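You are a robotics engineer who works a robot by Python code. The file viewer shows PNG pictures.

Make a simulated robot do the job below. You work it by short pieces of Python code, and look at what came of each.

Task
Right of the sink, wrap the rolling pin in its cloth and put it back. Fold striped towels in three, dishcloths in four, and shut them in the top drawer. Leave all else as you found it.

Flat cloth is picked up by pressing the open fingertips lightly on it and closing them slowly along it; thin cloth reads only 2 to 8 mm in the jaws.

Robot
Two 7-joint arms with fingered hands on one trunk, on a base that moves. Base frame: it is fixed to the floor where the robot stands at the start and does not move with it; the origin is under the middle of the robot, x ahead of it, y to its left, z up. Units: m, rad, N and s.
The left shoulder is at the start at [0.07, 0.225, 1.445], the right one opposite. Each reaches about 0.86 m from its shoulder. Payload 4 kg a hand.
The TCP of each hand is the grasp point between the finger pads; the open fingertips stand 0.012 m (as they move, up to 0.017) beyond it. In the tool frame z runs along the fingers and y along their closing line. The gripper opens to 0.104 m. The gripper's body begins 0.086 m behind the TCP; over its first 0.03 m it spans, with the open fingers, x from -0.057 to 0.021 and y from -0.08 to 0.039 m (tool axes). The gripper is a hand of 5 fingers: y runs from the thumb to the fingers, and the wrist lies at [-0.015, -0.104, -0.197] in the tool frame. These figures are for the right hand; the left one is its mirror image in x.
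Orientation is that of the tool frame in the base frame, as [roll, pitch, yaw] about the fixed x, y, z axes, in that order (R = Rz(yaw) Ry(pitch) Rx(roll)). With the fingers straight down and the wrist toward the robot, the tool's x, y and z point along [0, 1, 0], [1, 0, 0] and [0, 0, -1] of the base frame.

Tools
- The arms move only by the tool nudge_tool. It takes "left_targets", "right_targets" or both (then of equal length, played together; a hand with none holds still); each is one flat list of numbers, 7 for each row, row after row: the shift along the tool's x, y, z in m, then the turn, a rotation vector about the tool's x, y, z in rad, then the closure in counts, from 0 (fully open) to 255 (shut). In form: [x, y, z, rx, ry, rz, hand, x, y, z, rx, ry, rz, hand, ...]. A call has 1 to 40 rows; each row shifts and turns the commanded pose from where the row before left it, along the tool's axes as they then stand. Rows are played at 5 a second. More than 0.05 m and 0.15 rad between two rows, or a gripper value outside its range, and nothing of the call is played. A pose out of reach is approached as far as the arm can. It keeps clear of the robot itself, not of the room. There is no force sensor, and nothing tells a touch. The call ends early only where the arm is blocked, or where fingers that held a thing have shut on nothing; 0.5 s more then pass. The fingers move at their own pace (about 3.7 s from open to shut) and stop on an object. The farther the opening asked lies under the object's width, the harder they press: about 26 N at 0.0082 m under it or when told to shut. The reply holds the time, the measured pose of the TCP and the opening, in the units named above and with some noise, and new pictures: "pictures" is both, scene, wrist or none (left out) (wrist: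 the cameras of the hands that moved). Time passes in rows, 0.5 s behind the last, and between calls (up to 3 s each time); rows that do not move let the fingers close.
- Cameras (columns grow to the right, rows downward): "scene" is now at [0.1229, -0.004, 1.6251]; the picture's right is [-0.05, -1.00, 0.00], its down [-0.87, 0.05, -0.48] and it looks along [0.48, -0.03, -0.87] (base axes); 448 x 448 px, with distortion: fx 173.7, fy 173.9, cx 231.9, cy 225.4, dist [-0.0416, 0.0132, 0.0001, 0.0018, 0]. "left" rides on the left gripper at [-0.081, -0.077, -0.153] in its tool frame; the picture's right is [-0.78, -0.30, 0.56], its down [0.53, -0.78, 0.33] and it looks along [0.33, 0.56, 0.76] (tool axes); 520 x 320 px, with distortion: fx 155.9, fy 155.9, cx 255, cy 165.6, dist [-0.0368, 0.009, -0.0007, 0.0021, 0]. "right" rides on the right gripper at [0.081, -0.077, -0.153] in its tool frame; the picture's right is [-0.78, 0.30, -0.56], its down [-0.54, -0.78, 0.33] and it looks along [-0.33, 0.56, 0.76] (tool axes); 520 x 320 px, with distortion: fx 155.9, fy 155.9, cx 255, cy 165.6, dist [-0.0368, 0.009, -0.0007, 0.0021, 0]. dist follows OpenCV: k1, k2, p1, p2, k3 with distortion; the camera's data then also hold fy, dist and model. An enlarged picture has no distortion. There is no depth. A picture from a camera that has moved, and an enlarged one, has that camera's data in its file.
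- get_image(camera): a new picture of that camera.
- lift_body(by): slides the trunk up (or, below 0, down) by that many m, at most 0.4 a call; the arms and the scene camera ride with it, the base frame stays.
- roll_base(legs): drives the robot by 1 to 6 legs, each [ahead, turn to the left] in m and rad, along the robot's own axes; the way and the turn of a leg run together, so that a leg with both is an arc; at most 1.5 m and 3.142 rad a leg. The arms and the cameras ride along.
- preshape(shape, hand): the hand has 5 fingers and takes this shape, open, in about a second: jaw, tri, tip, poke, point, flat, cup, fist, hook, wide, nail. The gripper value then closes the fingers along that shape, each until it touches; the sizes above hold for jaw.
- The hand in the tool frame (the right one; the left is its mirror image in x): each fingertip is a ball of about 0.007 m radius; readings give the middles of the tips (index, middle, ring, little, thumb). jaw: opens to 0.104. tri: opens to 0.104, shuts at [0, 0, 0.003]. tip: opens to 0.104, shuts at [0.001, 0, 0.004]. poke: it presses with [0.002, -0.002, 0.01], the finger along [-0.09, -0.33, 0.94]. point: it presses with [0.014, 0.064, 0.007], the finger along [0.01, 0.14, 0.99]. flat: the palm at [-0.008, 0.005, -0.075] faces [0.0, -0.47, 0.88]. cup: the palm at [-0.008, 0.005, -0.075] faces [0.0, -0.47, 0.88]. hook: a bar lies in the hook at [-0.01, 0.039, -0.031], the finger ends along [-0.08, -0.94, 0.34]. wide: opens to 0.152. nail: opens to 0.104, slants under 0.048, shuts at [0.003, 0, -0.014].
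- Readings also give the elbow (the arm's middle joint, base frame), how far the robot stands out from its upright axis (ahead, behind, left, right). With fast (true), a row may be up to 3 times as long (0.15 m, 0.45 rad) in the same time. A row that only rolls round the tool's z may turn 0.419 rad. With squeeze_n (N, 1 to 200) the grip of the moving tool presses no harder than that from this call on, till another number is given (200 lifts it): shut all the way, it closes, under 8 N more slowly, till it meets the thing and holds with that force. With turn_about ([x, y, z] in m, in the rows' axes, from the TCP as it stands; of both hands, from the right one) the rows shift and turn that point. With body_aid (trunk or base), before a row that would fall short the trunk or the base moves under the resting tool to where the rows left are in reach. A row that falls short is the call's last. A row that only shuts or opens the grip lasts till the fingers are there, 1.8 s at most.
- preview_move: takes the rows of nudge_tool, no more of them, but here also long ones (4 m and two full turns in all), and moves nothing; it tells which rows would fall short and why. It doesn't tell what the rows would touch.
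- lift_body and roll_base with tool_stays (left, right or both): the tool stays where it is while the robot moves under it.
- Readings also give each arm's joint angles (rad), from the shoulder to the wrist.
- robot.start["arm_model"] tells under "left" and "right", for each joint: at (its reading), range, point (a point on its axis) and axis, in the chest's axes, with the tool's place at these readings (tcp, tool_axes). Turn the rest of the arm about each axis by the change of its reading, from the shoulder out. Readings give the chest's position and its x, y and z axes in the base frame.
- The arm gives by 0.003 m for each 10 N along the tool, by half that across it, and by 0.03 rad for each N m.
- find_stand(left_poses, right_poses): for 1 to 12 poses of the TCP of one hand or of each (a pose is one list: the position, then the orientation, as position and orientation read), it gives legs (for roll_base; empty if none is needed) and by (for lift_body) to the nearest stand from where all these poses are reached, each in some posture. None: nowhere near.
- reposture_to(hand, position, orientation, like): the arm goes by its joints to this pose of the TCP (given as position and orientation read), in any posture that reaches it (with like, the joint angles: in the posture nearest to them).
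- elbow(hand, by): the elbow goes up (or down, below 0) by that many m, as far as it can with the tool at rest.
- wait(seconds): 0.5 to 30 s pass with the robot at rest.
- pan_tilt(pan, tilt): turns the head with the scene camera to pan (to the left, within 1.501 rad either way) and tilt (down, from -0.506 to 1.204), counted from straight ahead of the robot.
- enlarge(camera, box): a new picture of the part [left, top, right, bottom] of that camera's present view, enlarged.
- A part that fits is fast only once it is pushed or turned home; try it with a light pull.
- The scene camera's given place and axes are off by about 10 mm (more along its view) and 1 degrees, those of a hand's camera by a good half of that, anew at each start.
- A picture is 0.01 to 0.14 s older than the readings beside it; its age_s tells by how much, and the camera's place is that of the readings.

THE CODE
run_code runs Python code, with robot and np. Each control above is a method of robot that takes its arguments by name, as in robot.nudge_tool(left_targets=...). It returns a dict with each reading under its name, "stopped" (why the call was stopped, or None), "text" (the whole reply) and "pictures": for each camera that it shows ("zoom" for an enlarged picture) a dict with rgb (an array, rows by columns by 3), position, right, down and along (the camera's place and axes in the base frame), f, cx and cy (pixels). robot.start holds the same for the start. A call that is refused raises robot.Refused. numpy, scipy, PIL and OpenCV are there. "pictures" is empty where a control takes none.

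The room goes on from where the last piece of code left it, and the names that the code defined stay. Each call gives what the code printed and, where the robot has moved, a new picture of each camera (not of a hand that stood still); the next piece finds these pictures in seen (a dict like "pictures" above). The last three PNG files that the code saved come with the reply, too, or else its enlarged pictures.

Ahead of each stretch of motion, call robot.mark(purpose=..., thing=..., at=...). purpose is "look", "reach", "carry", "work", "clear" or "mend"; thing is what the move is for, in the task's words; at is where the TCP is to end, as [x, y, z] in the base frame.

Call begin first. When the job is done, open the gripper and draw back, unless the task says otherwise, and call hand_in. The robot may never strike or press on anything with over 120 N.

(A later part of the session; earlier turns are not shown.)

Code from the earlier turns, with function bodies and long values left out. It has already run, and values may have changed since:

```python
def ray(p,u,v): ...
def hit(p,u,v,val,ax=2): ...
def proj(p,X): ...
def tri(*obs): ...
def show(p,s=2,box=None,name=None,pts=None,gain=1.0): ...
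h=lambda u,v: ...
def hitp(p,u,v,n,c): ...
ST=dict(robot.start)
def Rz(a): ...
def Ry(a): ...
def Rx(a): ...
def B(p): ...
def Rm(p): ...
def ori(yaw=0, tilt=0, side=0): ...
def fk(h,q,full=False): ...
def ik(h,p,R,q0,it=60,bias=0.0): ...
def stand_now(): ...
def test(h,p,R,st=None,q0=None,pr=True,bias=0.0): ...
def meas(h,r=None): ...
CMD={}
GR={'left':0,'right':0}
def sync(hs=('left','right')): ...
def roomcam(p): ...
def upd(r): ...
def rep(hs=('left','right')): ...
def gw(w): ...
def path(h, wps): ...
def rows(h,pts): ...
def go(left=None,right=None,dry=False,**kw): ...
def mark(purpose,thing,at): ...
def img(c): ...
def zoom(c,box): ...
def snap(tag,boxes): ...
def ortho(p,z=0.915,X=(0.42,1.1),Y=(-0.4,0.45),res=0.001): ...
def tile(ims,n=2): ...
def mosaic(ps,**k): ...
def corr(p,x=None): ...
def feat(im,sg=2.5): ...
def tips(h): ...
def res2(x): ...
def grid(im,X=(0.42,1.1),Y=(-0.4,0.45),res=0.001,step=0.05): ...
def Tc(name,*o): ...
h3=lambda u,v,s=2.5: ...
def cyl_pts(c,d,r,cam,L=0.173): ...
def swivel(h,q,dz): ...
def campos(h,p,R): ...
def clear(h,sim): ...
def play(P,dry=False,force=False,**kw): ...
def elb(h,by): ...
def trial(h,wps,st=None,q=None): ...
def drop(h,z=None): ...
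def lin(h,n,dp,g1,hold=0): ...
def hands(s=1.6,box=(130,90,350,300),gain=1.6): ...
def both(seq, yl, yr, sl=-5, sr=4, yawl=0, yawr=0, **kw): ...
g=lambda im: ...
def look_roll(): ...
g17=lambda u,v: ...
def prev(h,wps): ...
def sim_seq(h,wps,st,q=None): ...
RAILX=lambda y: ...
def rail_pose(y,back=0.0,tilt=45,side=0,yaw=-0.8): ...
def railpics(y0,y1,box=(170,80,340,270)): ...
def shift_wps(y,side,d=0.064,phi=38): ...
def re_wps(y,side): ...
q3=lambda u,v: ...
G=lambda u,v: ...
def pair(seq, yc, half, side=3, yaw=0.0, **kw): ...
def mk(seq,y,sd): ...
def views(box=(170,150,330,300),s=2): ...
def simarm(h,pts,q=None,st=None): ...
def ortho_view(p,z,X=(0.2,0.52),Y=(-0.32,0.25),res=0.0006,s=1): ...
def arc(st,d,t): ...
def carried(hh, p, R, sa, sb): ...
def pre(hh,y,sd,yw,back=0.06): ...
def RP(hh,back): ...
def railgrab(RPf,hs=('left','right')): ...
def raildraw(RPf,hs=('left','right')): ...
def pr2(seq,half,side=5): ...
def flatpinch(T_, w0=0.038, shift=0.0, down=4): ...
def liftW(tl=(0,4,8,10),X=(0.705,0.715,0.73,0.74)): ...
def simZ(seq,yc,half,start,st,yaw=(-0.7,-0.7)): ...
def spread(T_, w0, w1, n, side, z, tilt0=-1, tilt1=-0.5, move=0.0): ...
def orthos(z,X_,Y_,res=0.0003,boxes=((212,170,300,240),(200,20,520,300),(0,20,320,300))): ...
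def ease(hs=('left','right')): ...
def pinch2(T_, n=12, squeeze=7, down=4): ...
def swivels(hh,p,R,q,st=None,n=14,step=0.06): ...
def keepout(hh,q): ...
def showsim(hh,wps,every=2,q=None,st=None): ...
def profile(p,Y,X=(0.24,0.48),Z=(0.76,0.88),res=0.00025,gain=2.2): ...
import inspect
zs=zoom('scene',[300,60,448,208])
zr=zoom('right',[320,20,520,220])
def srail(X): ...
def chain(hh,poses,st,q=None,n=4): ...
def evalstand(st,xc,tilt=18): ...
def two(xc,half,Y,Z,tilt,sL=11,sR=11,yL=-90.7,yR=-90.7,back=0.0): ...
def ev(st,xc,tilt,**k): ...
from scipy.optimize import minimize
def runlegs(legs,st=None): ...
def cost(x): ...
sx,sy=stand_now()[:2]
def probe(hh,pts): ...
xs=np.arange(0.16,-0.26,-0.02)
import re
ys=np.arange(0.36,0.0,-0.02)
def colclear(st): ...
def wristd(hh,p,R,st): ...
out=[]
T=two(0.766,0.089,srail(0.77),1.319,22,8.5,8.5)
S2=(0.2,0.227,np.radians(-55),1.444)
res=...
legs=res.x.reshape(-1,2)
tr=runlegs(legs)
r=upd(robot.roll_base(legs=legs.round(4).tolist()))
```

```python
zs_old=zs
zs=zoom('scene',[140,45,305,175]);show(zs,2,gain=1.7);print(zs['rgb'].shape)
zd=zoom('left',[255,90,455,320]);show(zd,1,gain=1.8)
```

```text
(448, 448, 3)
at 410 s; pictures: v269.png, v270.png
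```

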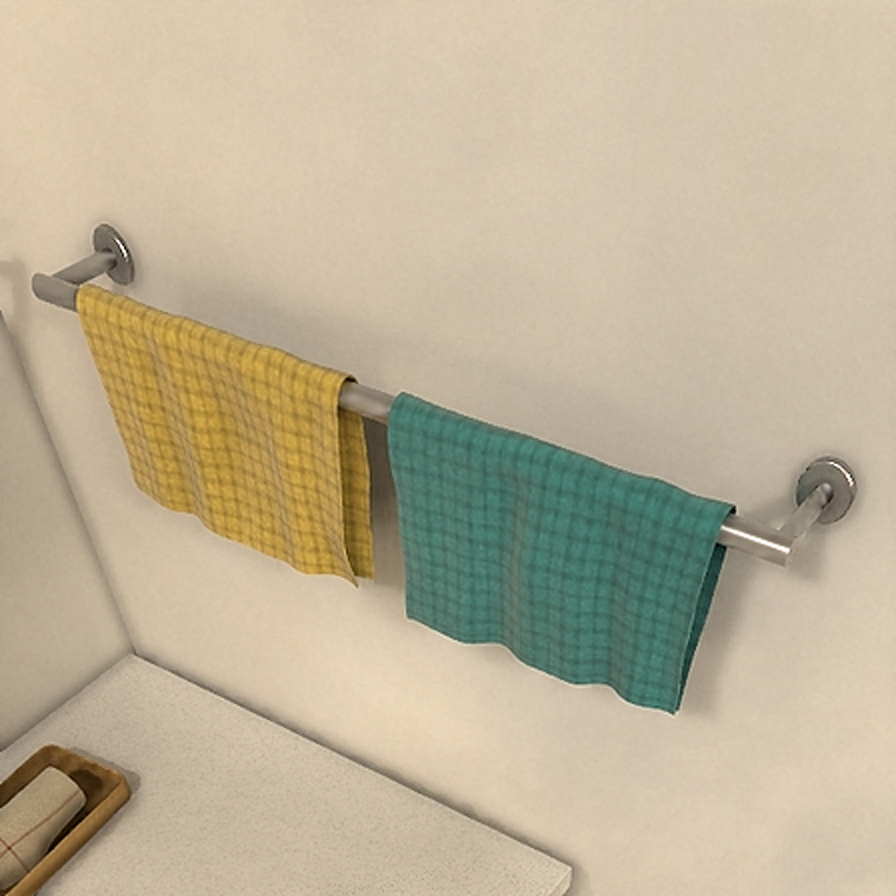

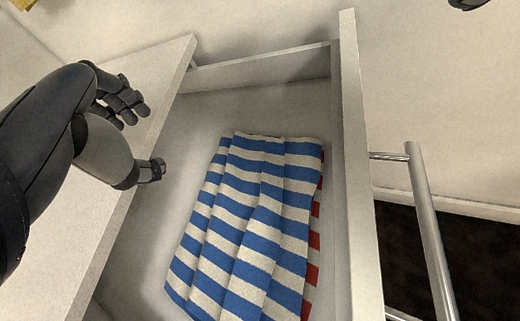

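```python
Tc('rail near end',(zs_old,*h(625,773)),(zs,*h(789,553)))
Tc('rail far end',(zs_old,*h(140,96)),(zs,*h(36,284)),(zr,*h(503,108)))
Tc('g near front',(zs_old,*h(350,868)),(zs,*h(675,714)),(zr,*h(868,495)))
Tc('g far front',(zs_old,*h(189,594)),(zs,*h(407,618)),(zr,*h(522,303)))
Tc('y near front',(zs_old,*h(170,530)),(zs,*h(358,588)),(zr,*h(500,275)))
Tc('y near back',(zs_old,*h(192,538)),(zs,*h(373,579)),(zr,*h(511,290)))
Tc('flange',(zs_old,*h(790,750)),(zs,*h(827,490)))
for nm,uv in dict(gn=(725,530),gf=(392,408),yn=(341,393),yf=(77,297)).items(): print(nm,hit(corr(zs),*h(*uv),1.319,2))
def wp(n,T,g): return {hh:(n,*T[hh],g) for hh in T}
def seq(*ws): return {hh:[w[hh] for w in ws] for hh in ws[0]}
XC=0.497;HF=0.089;TL=20;SD=8.5
W=seq(wp(7,two(0.40,0.10,-0.12,1.26,28,6,6,yL=-75,yR=-75),None),
      wp(4,two(0.47,0.092,-0.215,1.385,25,SD,SD,yL=-87,yR=-87),gw(0.04)),
      wp(3,two(XC,HF,srail(XC),1.319,TL,SD,SD,back=0.045),gw(0.04)))
SIDEZ=1.18
go(**W,dry=True)
for hh in W: showsim(simarm(hh,path(hh,W[hh])))
```

```text
rail near end [ 0.3361 -0.2926  1.3206] [0.0002, 0.0002]
rail far end [ 0.9372 -0.2985  1.3207] [0.0007, 0.001, 0.0015]
g near front [ 0.381  -0.284   1.1969] [0.0008, 0.0008, 0.0002]
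g far front [ 0.6088 -0.2871  1.1831] [0.0008, 0.0011, 0.0013]
y near front [ 0.6583 -0.2883  1.1904] [0.0018, 0.0015, 0.0004]
y near back [ 0.6548 -0.3038  1.1884] [0.0013, 0.0013, 0.0003]
flange [ 0.3438 -0.367   1.3188] [0.0004, 0.0004]
gn [ 0.377  -0.2961  1.319 ]
gf [ 0.6175 -0.3022  1.319 ]
yn [ 0.6569 -0.2996  1.319 ]
yf [ 0.9019 -0.3046  1.319 ]
left wall 0.066 rail 0.065 ikerr 0.000 end elbow [0.5922 0.1874 1.4954] q [ 1.74  0.26 -1.73  0.83  2.09 -0.63 -0.21] min|q6| 0.28
right wall 0.068 rail 0.067 ikerr 0.000 end elbow [ 0.1803 -0.0559  1.2656] q [ 0.94 -0.1  -0.38  1.65 -0.49 -1.82  0.75] min|q6| 0.75
cam gap 0.06302193318926518
left rows 14 step 0.057 turn 0.079
right rows 14 step 0.053 turn 0.071
every row is in reach
Traceback (most recent call last):
  File "code207", line 17, in <module>
    for hh in W: showsim(simarm(hh,path(hh,W[hh])))
                 ~~~~~~~^^^^^^^^^^^^^^^^^^^^^^^^^^^
TypeError: showsim() missing 1 required positional argument: 'wps'
at 410 s; pictures: scene
```

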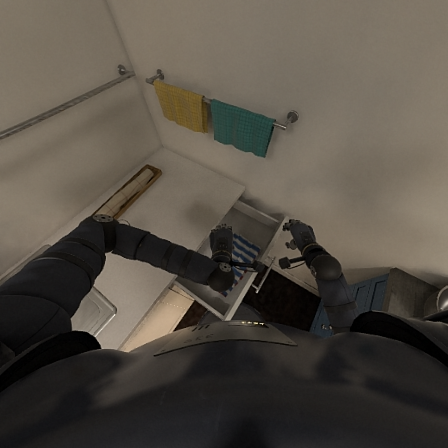

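```python
def srail(X): return -0.2937-0.009*(X-0.34)
ZR=1.320
W=seq(wp(9,two(0.40,0.10,-0.12,1.26,28,6,6,yL=-75,yR=-75),None),
      wp(5,two(0.47,0.092,-0.215,1.385,25,SD,SD,yL=-87,yR=-87),gw(0.04)),
      wp(3,two(XC,HF,srail(XC),ZR,TL,SD,SD,back=0.045),gw(0.04)))
mark('reach','green dishcloth on the side rail',[0.497,-0.28,1.362])
r=go(**W);print(r['stopped'])
```

```text
left p [ 0.5866 -0.2818  1.3626] dp(mm) [ 0.4 -1.   0.3] dR [-0.    -0.001  0.004] w 0.0409 elb [0.595 0.19  1.493] q [ 1.73  0.27 -1.7   0.85  2.03 -0.63 -0.18]
right p [ 0.4075 -0.2796  1.3619] dp(mm) [-0.7 -0.9 -0.4] dR [-0.002 -0.003  0.006] w 0.0394 elb [ 0.165 -0.075  1.272] q [ 0.97 -0.02 -0.46  1.66 -0.39 -1.86  0.83]
None
at 415 s; pictures: scene, right, left
```

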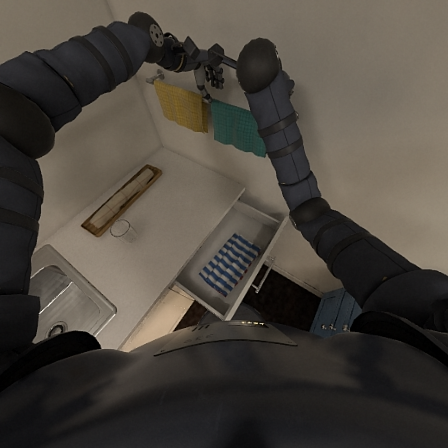

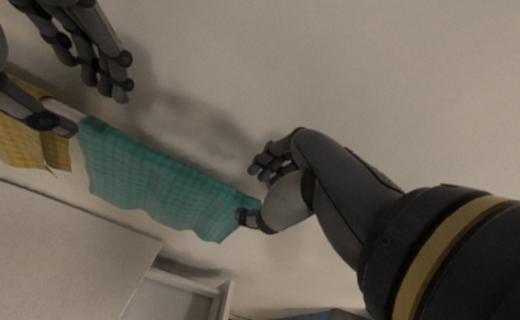

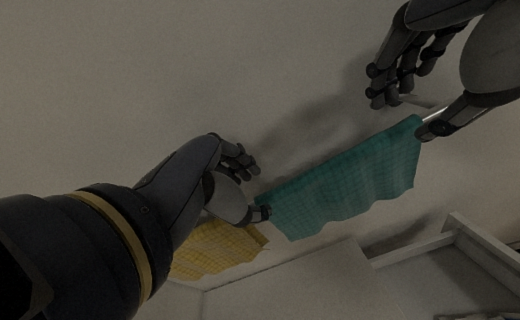

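```python
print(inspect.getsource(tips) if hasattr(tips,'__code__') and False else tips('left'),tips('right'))
zl=zoom('left',[200,70,480,260]);zr2=zoom('right',[20,70,300,260])
railpts=[[x,srail(x),ZR] for x in (0.34,0.377,0.408,0.45,0.5,0.55,0.586,0.612,0.63,0.648)]
from PIL import Image,ImageDraw
def ov(p,pts,s=2,gain=1.5,name='ov.png',cols=None):
    im=Image.fromarray(np.clip(p['rgb']*gain,0,255).astype(np.uint8)).resize((p['rgb'].shape[1]*s,p['rgb'].shape[0]*s),Image.BICUBIC);d=ImageDraw.Draw(im)
    for i,(u,v) in enumerate(proj(corr(p),np.array(pts,float))):
        u=(u+.5)*s-.5;v=(v+.5)*s-.5;d.ellipse([u-3,v-3,u+3,v+3],outline='red' if cols is None else cols[i])
    im.save(name)
tp=list(tips('left'))+list(tips('right'))
ov(zl,railpts+tp,gain=2.0,name='ovl.png',cols=['red']*10+['yellow']*10);ov(zr2,railpts+tp,gain=1.4,name='ovr.png',cols=['red']*10+['yellow']*10)
```

```text
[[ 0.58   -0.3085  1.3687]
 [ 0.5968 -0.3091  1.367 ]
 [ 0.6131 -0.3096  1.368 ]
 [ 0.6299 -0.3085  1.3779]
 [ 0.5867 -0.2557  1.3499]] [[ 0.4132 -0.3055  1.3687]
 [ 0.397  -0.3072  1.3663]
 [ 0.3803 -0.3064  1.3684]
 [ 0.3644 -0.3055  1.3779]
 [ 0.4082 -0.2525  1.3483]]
at 415 s; pictures: ovl.png, ovr.png
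```

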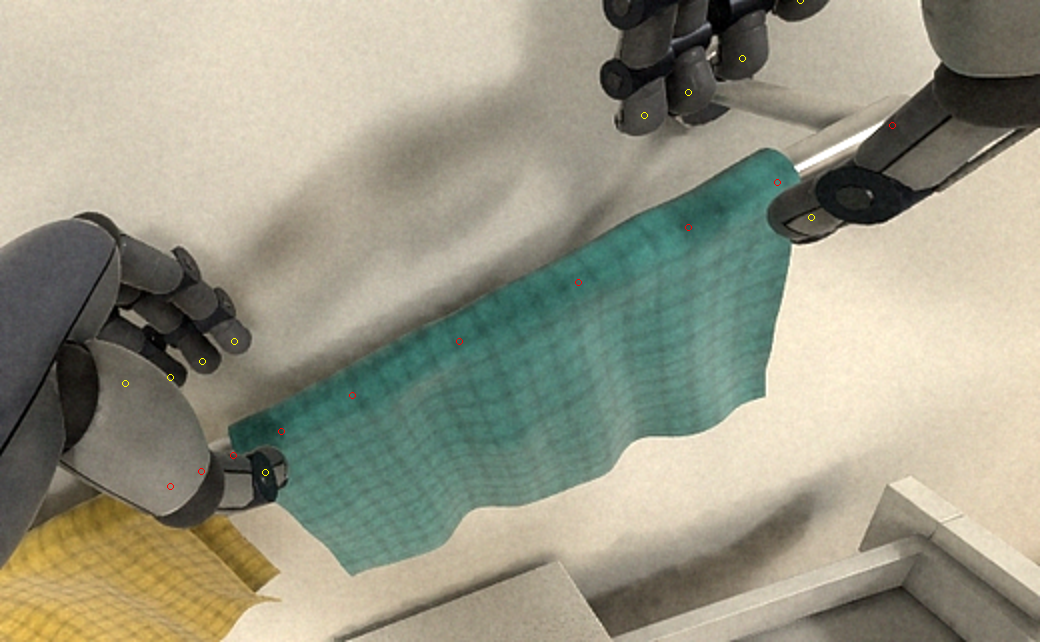

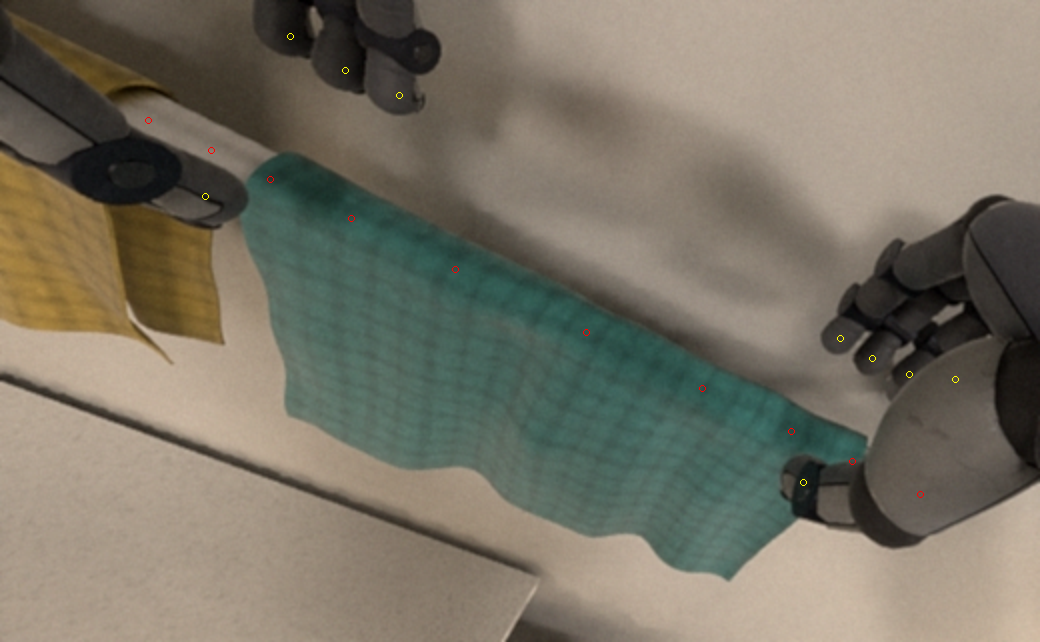

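```python
RPf=lambda hh,b: two(XC,HF,srail(XC)-0.001,ZR+0.0003,TL,SD,SD,back=b)[hh]
mark('reach','green dishcloth on the side rail',[0.497,-0.296,1.32])
railgrab(RPf);print(ST['left_width'],ST['right_width'])
mark('work','green dishcloth: pinch its half fold',[0.497,-0.288,1.342])
raildraw(RPf);rep();print(tips('left'),tips('right'))
zl=zoom('left',[200,70,480,260]);zr2=zoom('right',[20,70,300,260]);show(zl,2,gain=2.0);show(zr2,2,gain=1.4)
```

```text
left p [ 0.5865 -0.2973  1.3196] dp(mm) [ 0.5 -0.1 -0.7] dR [-0.    -0.001  0.004] w 0.0205 elb [0.583 0.174 1.464] q [ 1.64  0.21 -1.66  0.75  2.02 -0.61 -0.26]
right p [ 0.4073 -0.2963  1.3194] dp(mm) [-0.7 -1.2 -0.9] dR [-0.002 -0.002 -0.001] w 0.0195 elb [ 0.149 -0.069  1.25 ] q [ 0.89  0.01 -0.46  1.63 -0.4  -1.76  0.87]
0.0205 0.0195
left p [ 0.5866 -0.2894  1.3426] dp(mm) [ 0.5 -0.   0.7] dR [-0.002 -0.001  0.004] w 0.0102 elb [0.59  0.183 1.481] q [ 1.69  0.25 -1.7   0.81  2.04 -0.61 -0.22]
right p [ 0.4077 -0.2883  1.3415] dp(mm) [-0.4 -1.1 -0.4] dR [-0.002 -0.002 -0.001] w 0.0077 elb [ 0.159 -0.072  1.261] q [ 0.93 -0.01 -0.46  1.65 -0.4  -1.81  0.85]
left p [ 0.5866 -0.2894  1.3426] dp(mm) [ 0.5 -0.   0.7] dR [-0.002 -0.001  0.004] w 0.0102 elb [0.59  0.183 1.481] q [ 1.69  0.25 -1.7   0.81  2.04 -0.61 -0.22]
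right p [ 0.4077 -0.2883  1.3415] dp(mm) [-0.4 -1.1 -0.4] dR [-0.002 -0.002 -0.001] w 0.0077 elb [ 0.159 -0.072  1.261] q [ 0.93 -0.01 -0.46  1.65 -0.4  -1.81  0.85]
[[ 0.5802 -0.2988  1.3437]
 [ 0.5969 -0.3016  1.3413]
 [ 0.6134 -0.2973  1.3408]
 [ 0.6308 -0.2958  1.3508]
 [ 0.5856 -0.2841  1.3404]] [[ 0.4139 -0.297   1.3429]
 [ 0.3973 -0.2986  1.3399]
 [ 0.3794 -0.2939  1.3393]
 [ 0.3641 -0.2924  1.349 ]
 [ 0.409  -0.2827  1.3386]]
at 424 s; pictures: scene, right, left, v271.png, v272.png
```

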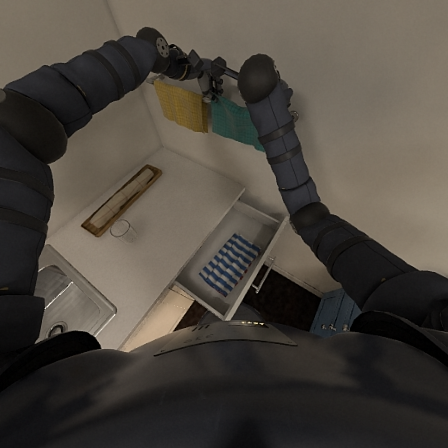

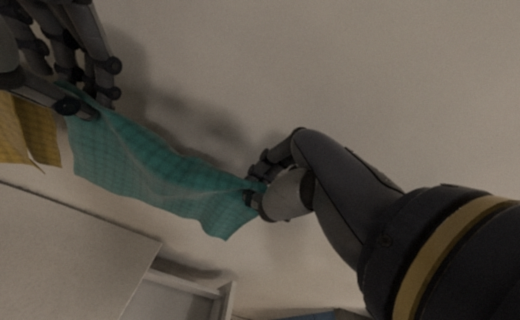

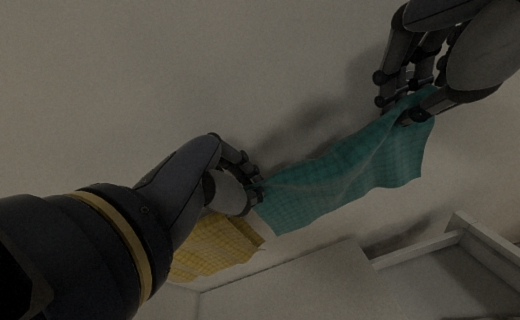

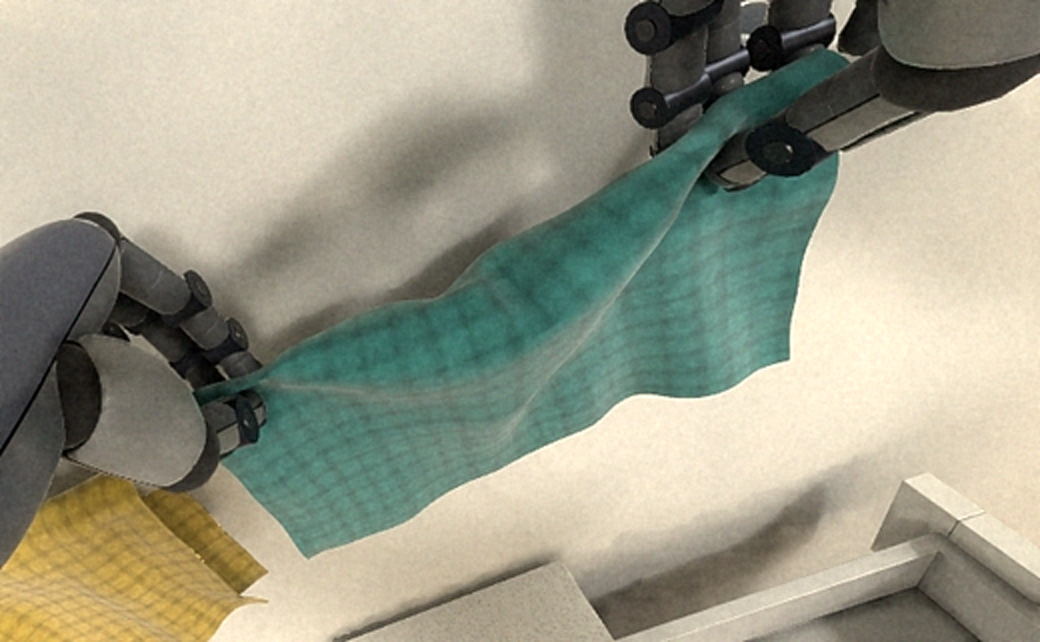

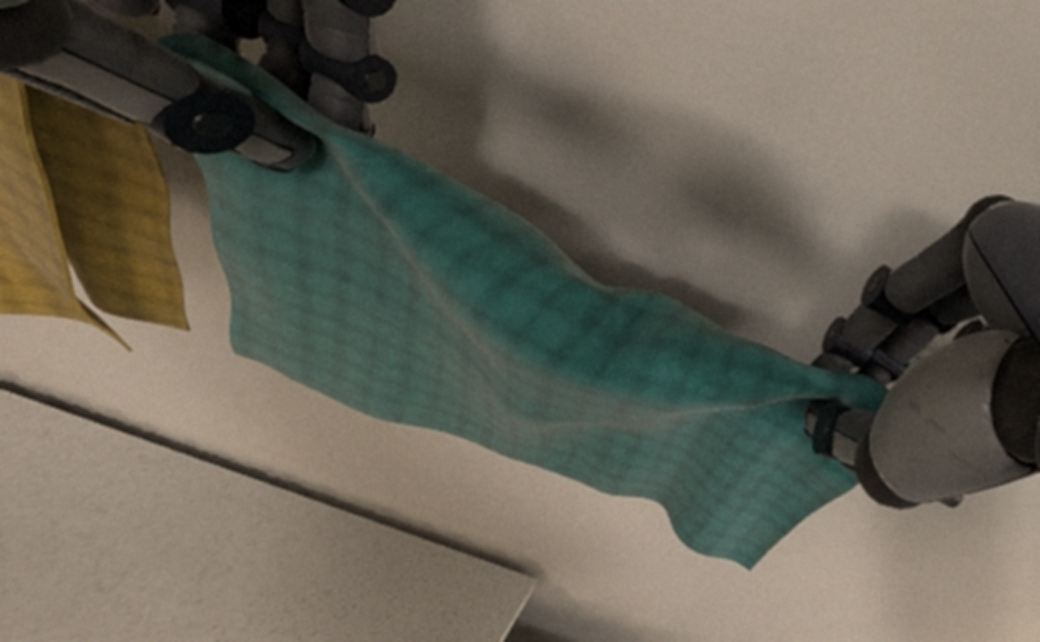

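```python
W=seq(wp(4,two(XC,0.091,-0.265,1.375,26,SD,SD),255.),
      wp(5,two(XC+0.003,0.093,-0.20,1.40,36,SD,SD),255.),
      wp(5,two(XC+0.01,0.0935,-0.13,1.37,36,SD,SD),255.),
      wp(4,two(XC+0.025,0.0935,-0.095,1.31,30,SD,SD),255.))
go(**W,dry=True)
mark('carry','green dishcloth: off the rail',[XC+0.025,-0.095,1.31])
r=go(**W,squeeze_n=7);print(r['stopped'])
zl=zoom('left',[200,90,480,300]);zr2=zoom('right',[20,90,300,300]);show(zl,2,gain=2.0);show(zr2,2,gain=1.4)
```

```text
left wall 0.063 rail 0.050 ikerr 0.000 end elbow [0.6788 0.3939 1.4885] q [ 1.82  0.94 -1.97  1.74  1.78 -0.18  0.04] min|q6| 0.10
right wall 0.066 rail 0.052 ikerr 0.000 end elbow [0.1877 0.0925 1.1864] q [ 0.5  -0.37 -0.76  1.91 -1.08 -1.83  0.79] min|q6| 1.83
cam gap 0.06352759638840129
left rows 18 step 0.024 turn 0.046
right rows 18 step 0.024 turn 0.046
every row is in reach
left p [ 0.6153 -0.096   1.3104] dp(mm) [-0.2  0.1  0.4] dR [ 0.002 -0.001 -0.003] w 0.004 elb [0.678 0.393 1.492] q [ 1.84  0.94 -1.99  1.74  1.83 -0.17  0.  ]
right p [ 0.427  -0.0947  1.3104] dp(mm) [-1.5 -0.9  0.4] dR [0.004 0.002 0.002] w 0.0062 elb [ 0.183 -0.083  1.583] q [ 2.03 -0.02 -2.02  1.92  1.06 -1.86  2.51]
None
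at 431 s; pictures: scene, right, left, v273.png, v274.png
```

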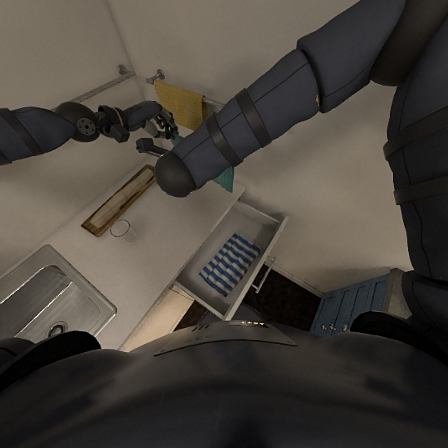

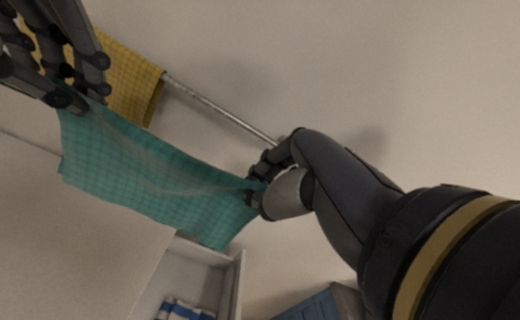

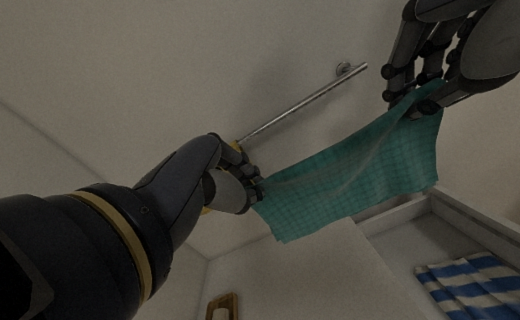

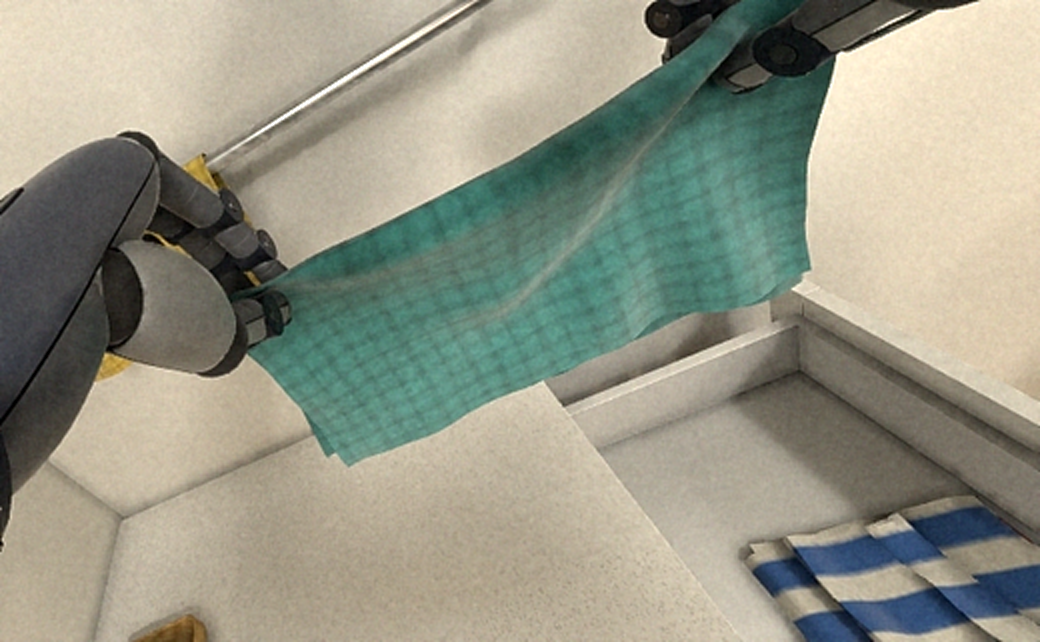

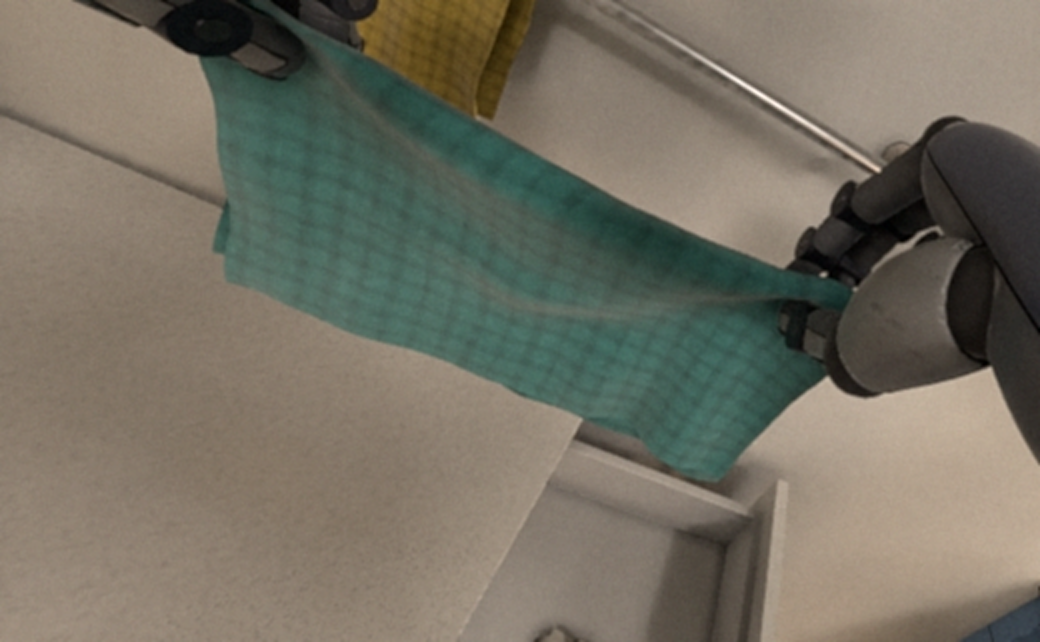

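```python
Tc('far front',(zl,*h(349,466)),(zr2,*h(228,281)))
Tc('far back',(zl,*h(327,457)),(zr2,*h(214,253)))
Tc('near a',(zl,*h(802,280)),(zr2,*h(720,482)))
Tc('near b',(zl,*h(808,270)),(zr2,*h(720,482)))
Tc('crease mid',(zl,*h(490,322)),(zr2,*h(535,312)))
print(tips('left'),tips('right'))
st=stand_now();print(st)
d=np.hypot(S2[0]-st[0],S2[1]-st[1]);print(d,np.degrees(np.arctan2(S2[1]-st[1],S2[0]-st[0])),np.degrees(st[2]))
S2n=arc(st,0.125,-0.03);print(S2n,colclear(S2n))
for hh in('left','right'): print(carried(hh,*CMD[hh],st,S2n)[0])
```

```text
far front [ 0.638  -0.1022  1.1826] [0.0002, 0.0002]
far back [ 0.6467 -0.1061  1.1912] [0.0001, 0.0001]
near a [ 0.4012 -0.1029  1.174 ] [0.0006, 0.0006]
near b [ 0.4069 -0.093   1.191 ] [0.0017, 0.0017]
crease mid [ 0.5303 -0.136   1.2003] [0.0001, 0.0001]
[[ 0.6088 -0.1043  1.3126]
 [ 0.6261 -0.1069  1.3105]
 [ 0.6417 -0.1017  1.3083]
 [ 0.6595 -0.0995  1.3183]
 [ 0.6139 -0.0935  1.307 ]] [[ 0.4333 -0.1031  1.3132]
 [ 0.4167 -0.1052  1.3106]
 [ 0.3988 -0.1008  1.3093]
 [ 0.3828 -0.0964  1.3189]
 [ 0.4266 -0.0895  1.3071]]
(np.float64(0.12812976169106152), np.float64(0.33228682515109115), np.float64(-0.9429772686208712), np.float64(1.4440000000000002))
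0.12747802440020808 -55.68201604216577 -54.02861766875004
(np.float64(0.20002404260621806), np.float64(0.23003693257487257), np.float64(-0.9729772686208712), np.float64(1.4440000000000002)) 0.032930427728534876
[ 0.6743 -0.2128  1.31  ]
[ 0.4875 -0.2049  1.31  ]
at 431 s; pictures: none, as the robot has not moved
```

```python
mark('carry','green dishcloth to the counter',[0.58,-0.209,1.31])
r=upd(robot.roll_base(legs=[[0.125,-0.025]]));print(r['stopped']);sync();print(stand_now());rep();print(GR)
def segd(a,b,c):
    t=np.clip((c-a)@(b-a)/((b-a)@(b-a)),0,1);return np.linalg.norm(a+t*(b-a)-c)
rim=np.array([[0.77+0.039*np.cos(a),0.186+0.039*np.sin(a),1.012] for a in np.linspace(0,6.28,16)])
def glassclear(sim): return min(min(segd(P[3],P[5],c) for c in rim) for q,e,P,p,R in sim)-0.05
XL=0.63;HL=0.0955
W=seq(wp(5,two(0.605,0.0945,-0.222,1.19,34,SD,SD),255.),
      wp(5,two(XL,HL,-0.268,1.075,38,SD,SD),255.),
      wp(2,two(XL,HL,-0.274,1.052,38,SD,SD),255.))
go(**W,dry=True)
W2=seq(wp(3,two(XL,HL,-0.255,1.025,38,SD,SD),255.),wp(7,two(XL,HL,-0.175,0.958,36,SD,SD),255.),wp(4,two(XL,HL,-0.135,0.933,36,SD,SD),255.))
for hh in W:
    sim=simarm(hh,path(hh,W[hh]+W2[hh]));print(hh,clear(hh,sim),glassclear(sim),sim[-1][2][3].round(2),sim[-1][0].round(2))
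```

```text
None
(np.float64(0.20314538539404728), np.float64(0.22729531977826564), np.float64(-0.9680271925740423), np.float64(1.4439000000000002))
left p [ 0.6791 -0.2132  1.3087] dp(mm) [0. 0. 0.] dR [0. 0. 0.] w 0.004 elb [0.752 0.277 1.492] q [ 1.84  0.94 -1.99  1.73  1.83 -0.17  0.  ]
right p [ 0.491  -0.2073  1.3088] dp(mm) [0. 0. 0.] dR [0. 0. 0.] w 0.0062 elb [ 0.244 -0.188  1.583] q [ 2.03 -0.02 -2.02  1.92  1.06 -1.86  2.51]
{'left': 255.0, 'right': 255.0}
left wall 0.097 rail 0.044 ikerr 0.000 end elbow [0.6511 0.2002 1.2201] q [ 0.7   0.44 -0.74  0.92  2.19 -0.49 -1.43] min|q6| 0.05
right wall 0.100 rail 0.047 ikerr 0.000 end elbow [ 0.2024 -0.1492  1.2169] q [ 0.81  0.03 -1.52  1.25 -0.44 -1.71  1.95] min|q6| 1.71
cam gap 0.07372382868819968
left rows 12 step 0.032 turn 0.021
right rows 12 step 0.032 turn 0.021
every row is in reach
left (np.float64(0.09682166699271805), np.float64(0.04429061490070711), np.float64(0.00016149274283378976)) 0.014145747635718686 [0.62 0.29 1.17] [ 0.34  0.5  -0.49  0.94  2.33 -0.66 -1.79]
right (np.float64(0.09980119300744195), np.float64(0.046999213137773346), np.float64(0.0001713608615257084)) 0.21491946469608225 [ 0.24 -0.03  1.18] [ 0.54 -0.27 -1.66  0.82 -0.55 -1.69  2.21]
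at 434 s; pictures: scene, right, left
```

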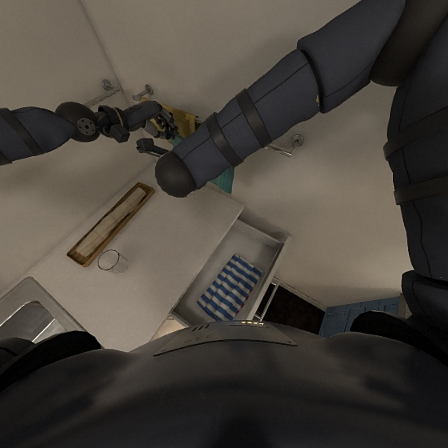

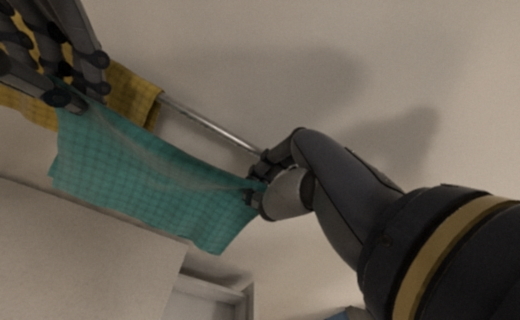

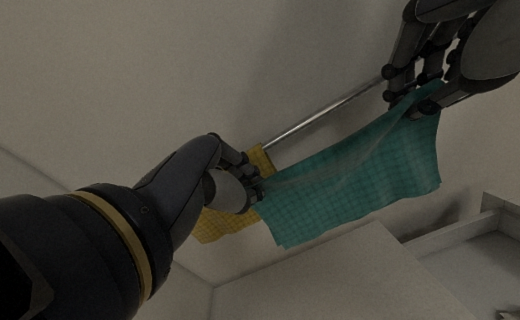

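```python
XL=0.625
W=seq(wp(5,two(0.603,0.0945,-0.222,1.19,33,SD,SD),255.),
      wp(5,two(XL,HL,-0.268,1.078,35,SD,SD),255.),
      wp(2,two(XL,HL,-0.276,1.056,35,SD,SD),255.))
mark('carry','green dishcloth to the counter',[XL,-0.276,1.056])
r=go(**W,squeeze_n=7);print(r['stopped'])
zl=zoom('left',[200,90,480,300]);zr2=zoom('right',[20,90,300,300]);show(zl,2,gain=2.0);show(zr2,2,gain=1.4)
```

```text
left p [ 0.7196 -0.2757  1.0586] dp(mm) [-0.9  1.5  2.6] dR [-0.002 -0.003 -0.   ] w 0.004 elb [0.661 0.202 1.234] q [ 0.75  0.48 -0.86  0.96  2.15 -0.44 -1.28]
right p [ 0.5281 -0.273   1.0579] dp(mm) [-1.4  1.9  1.9] dR [-0.004 -0.007 -0.002] w 0.0062 elb [ 0.247 -0.192  1.317] q [ 1.2  -0.02 -2.05  1.3   0.2  -1.75  2.34]
None
at 438 s; pictures: scene, right, left, v275.png, v276.png
```

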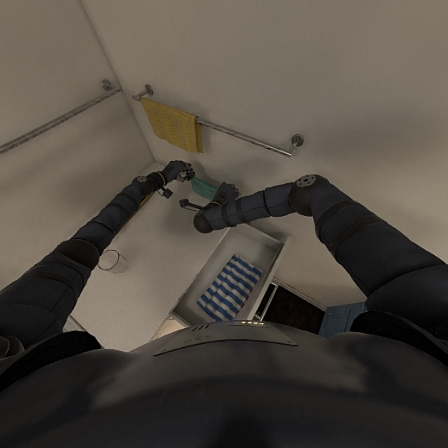

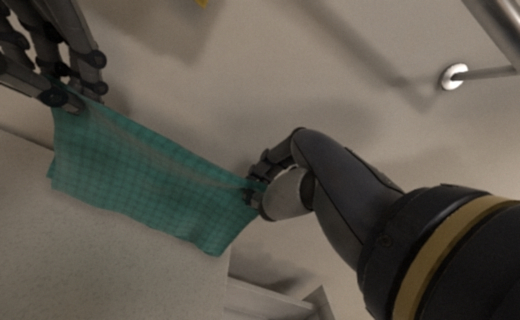

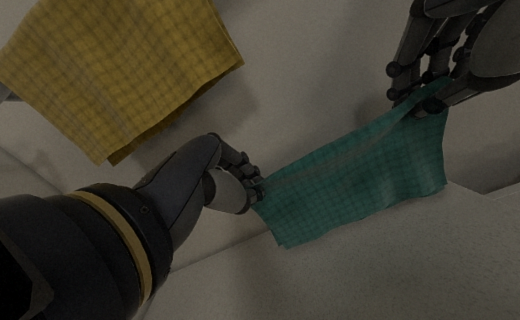

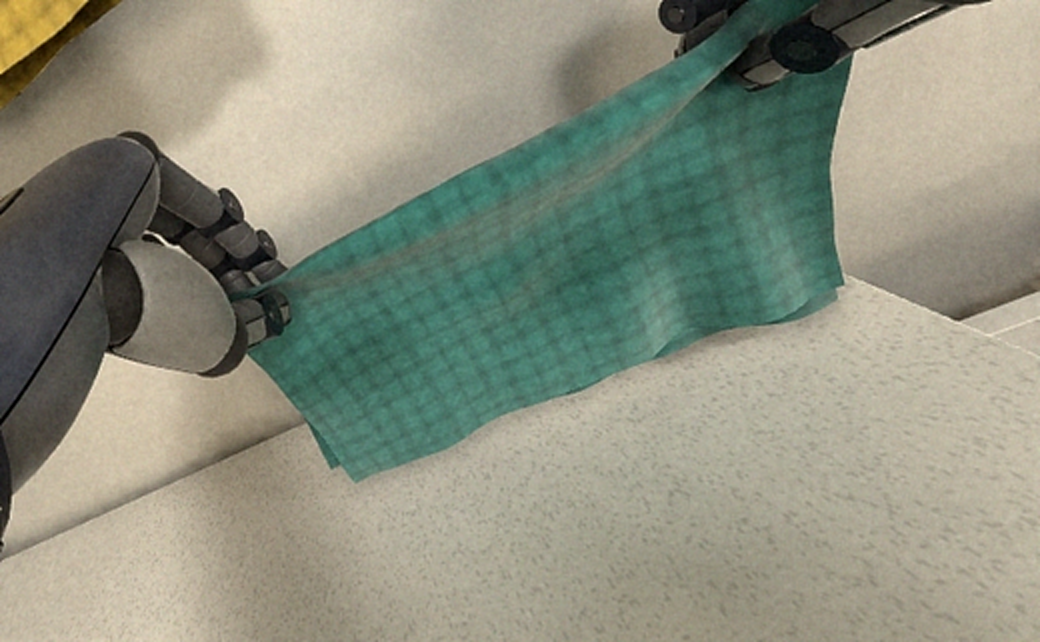

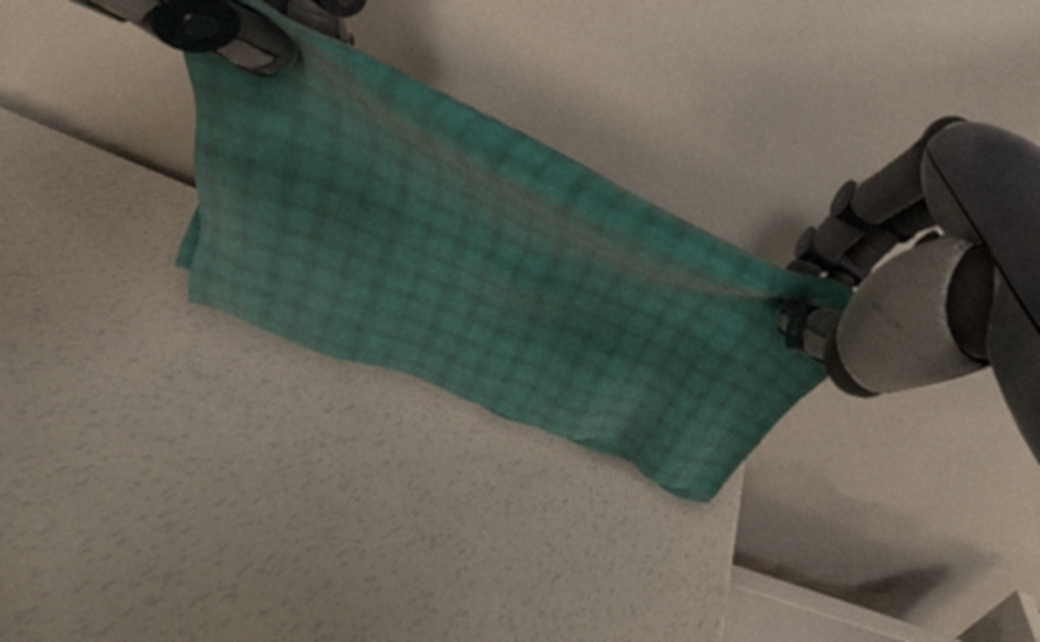

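```python
Tc('far front',(zl,*h(356,482)),(zr2,*h(189,302)))
Tc('far back',(zl,*h(331,470)),(zr2,*h(176,265)))
Tc('near a',(zl,*h(836,300)),(zr2,*h(708,502)))
Tc('near b',(zl,*h(844,286)),(zr2,*h(708,502)))
for tl in (25,30):
    W2=seq(wp(3,two(XL,HL,-0.258,1.026,34,SD,SD),255.),wp(7,two(XL,HL,-0.185,0.957,tl+2,SD,SD),255.),wp(4,two(XL,HL,-0.146,0.932,tl,SD,SD),255.))
    for hh in W2:
        sim=simarm(hh,path(hh,W2[hh]));print(tl,hh,np.round(clear(hh,sim),3),round(glassclear(sim),3),sim[-1][2][3].round(2),sim[-1][0].round(2))
go(**W2,dry=True)
```

```text
far front [ 0.7406 -0.2818  0.9307] [0.0009, 0.0009]
far back [ 0.7491 -0.2852  0.9428] [0.0006, 0.0006]
near a [ 0.5081 -0.2792  0.9238] [0.0003, 0.0003]
near b [ 0.5146 -0.2668  0.9433] [0.0018, 0.0018]
25 left [0.094 0.048 0.   ] 0.056 [0.65 0.28 1.2 ] [ 0.49  0.6  -0.8   1.01  2.19 -0.47 -1.42]
25 right [0.097 0.05  0.   ] 0.238 [ 0.22 -0.07  1.19] [ 0.65 -0.16 -1.67  1.03 -0.3  -1.66  2.18]
30 left [0.094 0.048 0.   ] 0.039 [0.63 0.28 1.19] [ 0.42  0.54 -0.65  0.97  2.26 -0.55 -1.61]
30 right [0.097 0.05  0.   ] 0.23 [ 0.23 -0.06  1.18] [ 0.61 -0.19 -1.67  0.95 -0.4  -1.67  2.19]
left wall 0.094 rail 0.048 ikerr 0.000 end elbow [0.633  0.2818 1.1875] q [ 0.42  0.54 -0.65  0.97  2.26 -0.55 -1.61] min|q6| 0.45
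right wall 0.097 rail 0.050 ikerr 0.000 end elbow [ 0.2263 -0.0578  1.1809] q [ 0.61 -0.19 -1.67  0.95 -0.4  -1.67  2.19] min|q6| 1.67
cam gap 0.07602286830389827
left rows 14 step 0.015 turn 0.012
right rows 14 step 0.015 turn 0.012
every row is in reach
at 438 s; pictures: scene
```

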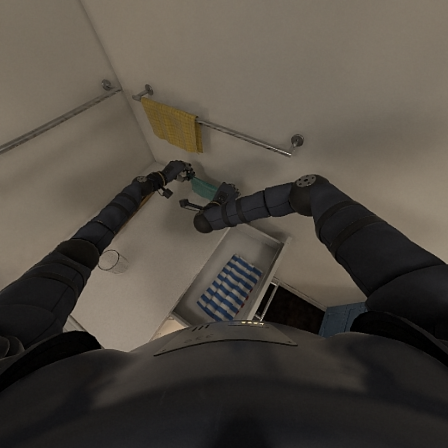

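```python
mark('work','green dishcloth: lay it folded in half',[XL,-0.146,0.932])
r=go(**W2,squeeze_n=7);print(r['stopped'])
zl=zoom('left',[200,50,480,260]);zr2=zoom('right',[20,50,300,260]);show(zl,2,gain=2.0);show(zr2,2,gain=1.4);print(tips('left'),tips('right'))
```

```text
left p [ 0.7205 -0.1455  0.9332] dp(mm) [0.  1.6 1.2] dR [-0.007  0.     0.002] w 0.004 elb [0.631 0.285 1.186] q [ 0.41  0.55 -0.64  0.98  2.25 -0.55 -1.61]
right p [ 0.5292 -0.1427  0.9333] dp(mm) [-0.3  2.2  1.3] dR [-0.003  0.    -0.002] w 0.0062 elb [ 0.23  -0.061  1.184] q [ 0.63 -0.2  -1.71  0.96 -0.36 -1.69  2.21]
None
[[ 0.7141 -0.1538  0.9355]
 [ 0.7314 -0.1563  0.9334]
 [ 0.747  -0.1511  0.9311]
 [ 0.7648 -0.1488  0.9411]
 [ 0.7191 -0.1431  0.9298]] [[ 0.5354 -0.1511  0.9362]
 [ 0.5188 -0.1531  0.9336]
 [ 0.5009 -0.1486  0.9322]
 [ 0.485  -0.1441  0.9417]
 [ 0.5291 -0.1378  0.929 ]]
at 442 s; pictures: scene, right, left, v277.png, v278.png
```

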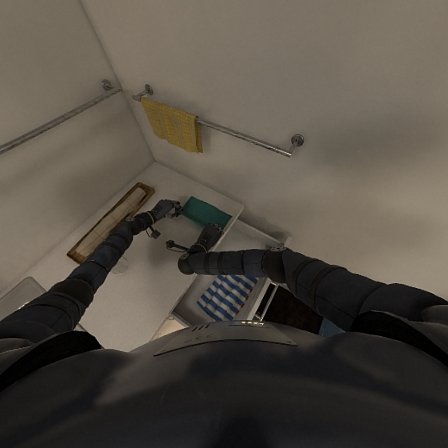

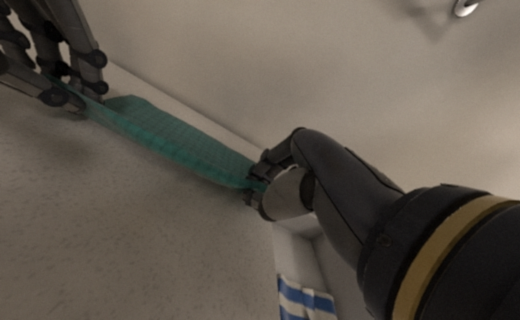

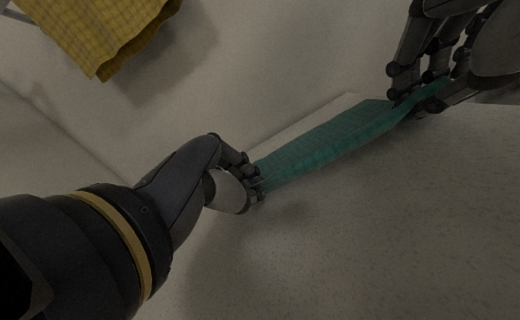

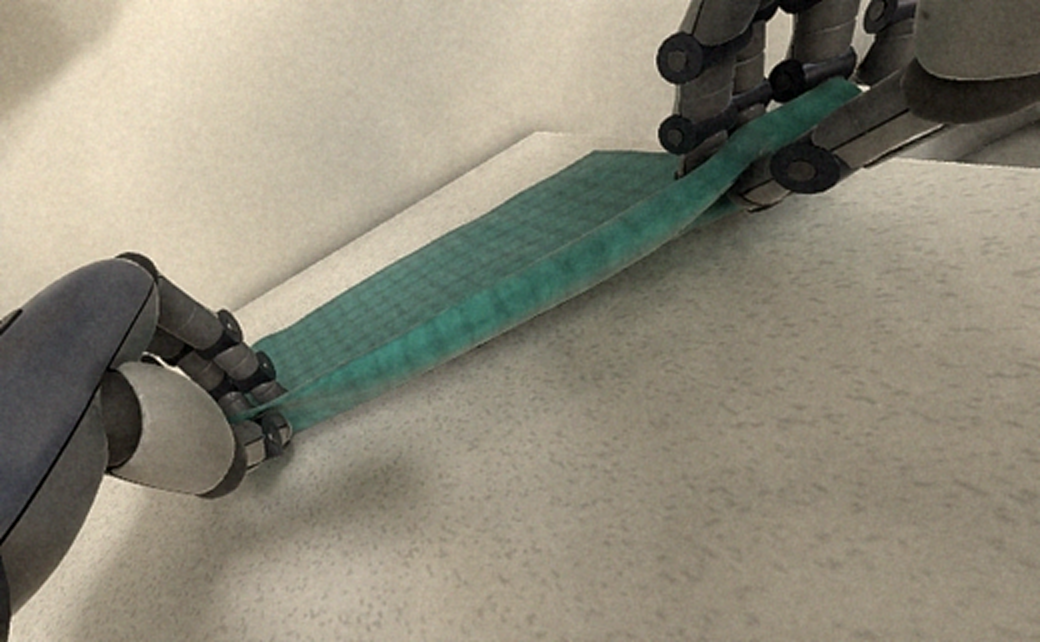

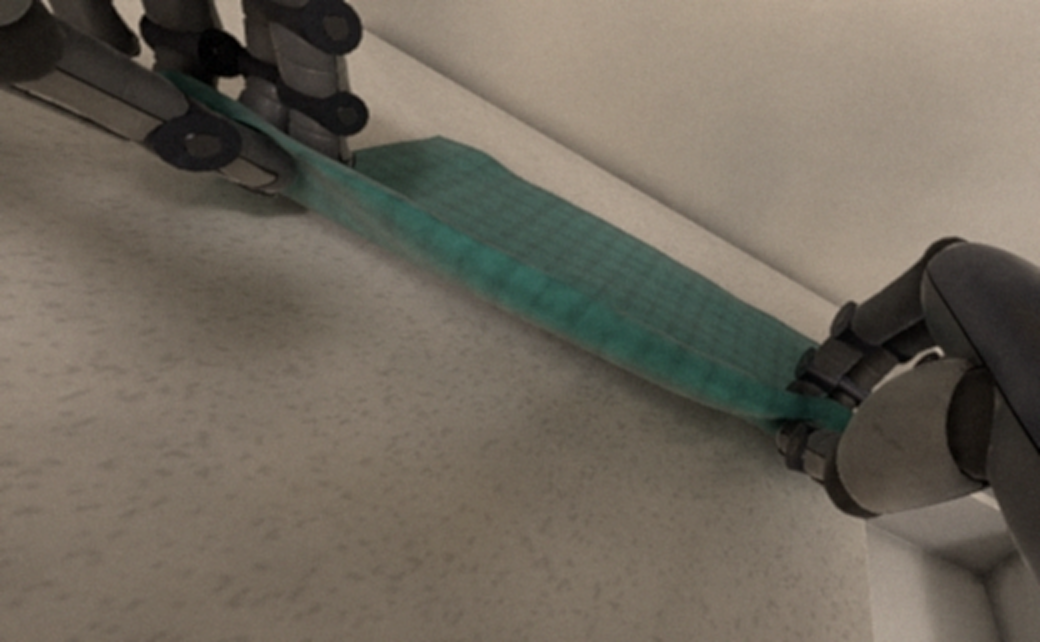

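```python
Wr=seq(wp(3,two(XL,HL,-0.142,0.934,30,SD,SD),gw(0.018)),wp(3,two(XL,HL,-0.131,0.937,30,SD,SD),gw(0.03)),wp(3,two(XL,HL,-0.112,0.975,28,SD,SD),gw(0.04)))
Wr['left']+=[(8,[0.80,-0.13,1.13],ori(-90,22,-6),gw(0.04))]
Wr['right']+=[(4,[0.555,-0.13,1.02],ori(-58,14,4),gw(0.045)),(8,[0.615,-0.195,1.0],ori(-0.7,2,0),gw(0.05))]
go(**Wr,dry=True)
for hh in Wr:
    sim=simarm(hh,path(hh,Wr[hh]));print(hh,np.round(clear(hh,sim),3),round(glassclear(sim),3))
print(test('right',np.array([0.625,-0.205,0.9225]),ori(-0.7,0.8,0),q0=sim[-1][0]))
```

```text
left wall 0.216 rail 0.155 ikerr 0.000 end elbow [0.7347 0.3278 1.3298] q [ 0.88  1.01 -1.08  1.4   1.95 -0.5  -0.72] min|q6| 0.37
right wall 0.076 rail 0.031 ikerr 0.000 end elbow [ 0.2254 -0.2145  1.3313] q [ 1.24  0.08 -1.89  1.05  1.28 -0.45  0.22] min|q6| 0.45
cam gap 0.07602286830389827
left rows 21 step 0.030 turn 0.019
right rows 21 step 0.017 turn 0.196
every row is in reach
left [0.216 0.155 0.   ] 0.033
right [0.076 0.031 0.   ] 0.224
right [ 0.625  -0.205   0.9225] err 0.000 q [ 1.04 -0.1  -1.79  0.58  1.62 -0.41 -0.35] elb [ 0.257 -0.154  1.275] wr [ 0.518 -0.219  1.118]
(array([ 1.0386, -0.1035, -1.7866,  0.5846,  1.6203, -0.4106, -0.3485]), np.float64(0.0001571062810613481), array([[ 0.1126,  0.0851,  1.444 ],
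       [ 0.055 ,  0.0454,  1.444 ],
       [ 0.1116, -0.0187,  1.3941],
       [ 0.2572, -0.154 ,  1.2748],
       [ 0.337 , -0.1876,  1.2225],
       [ 0.5176, -0.2185,  1.1182],
       [ 0.5513, -0.219 ,  1.0748]]))
at 442 s; pictures: scene
```

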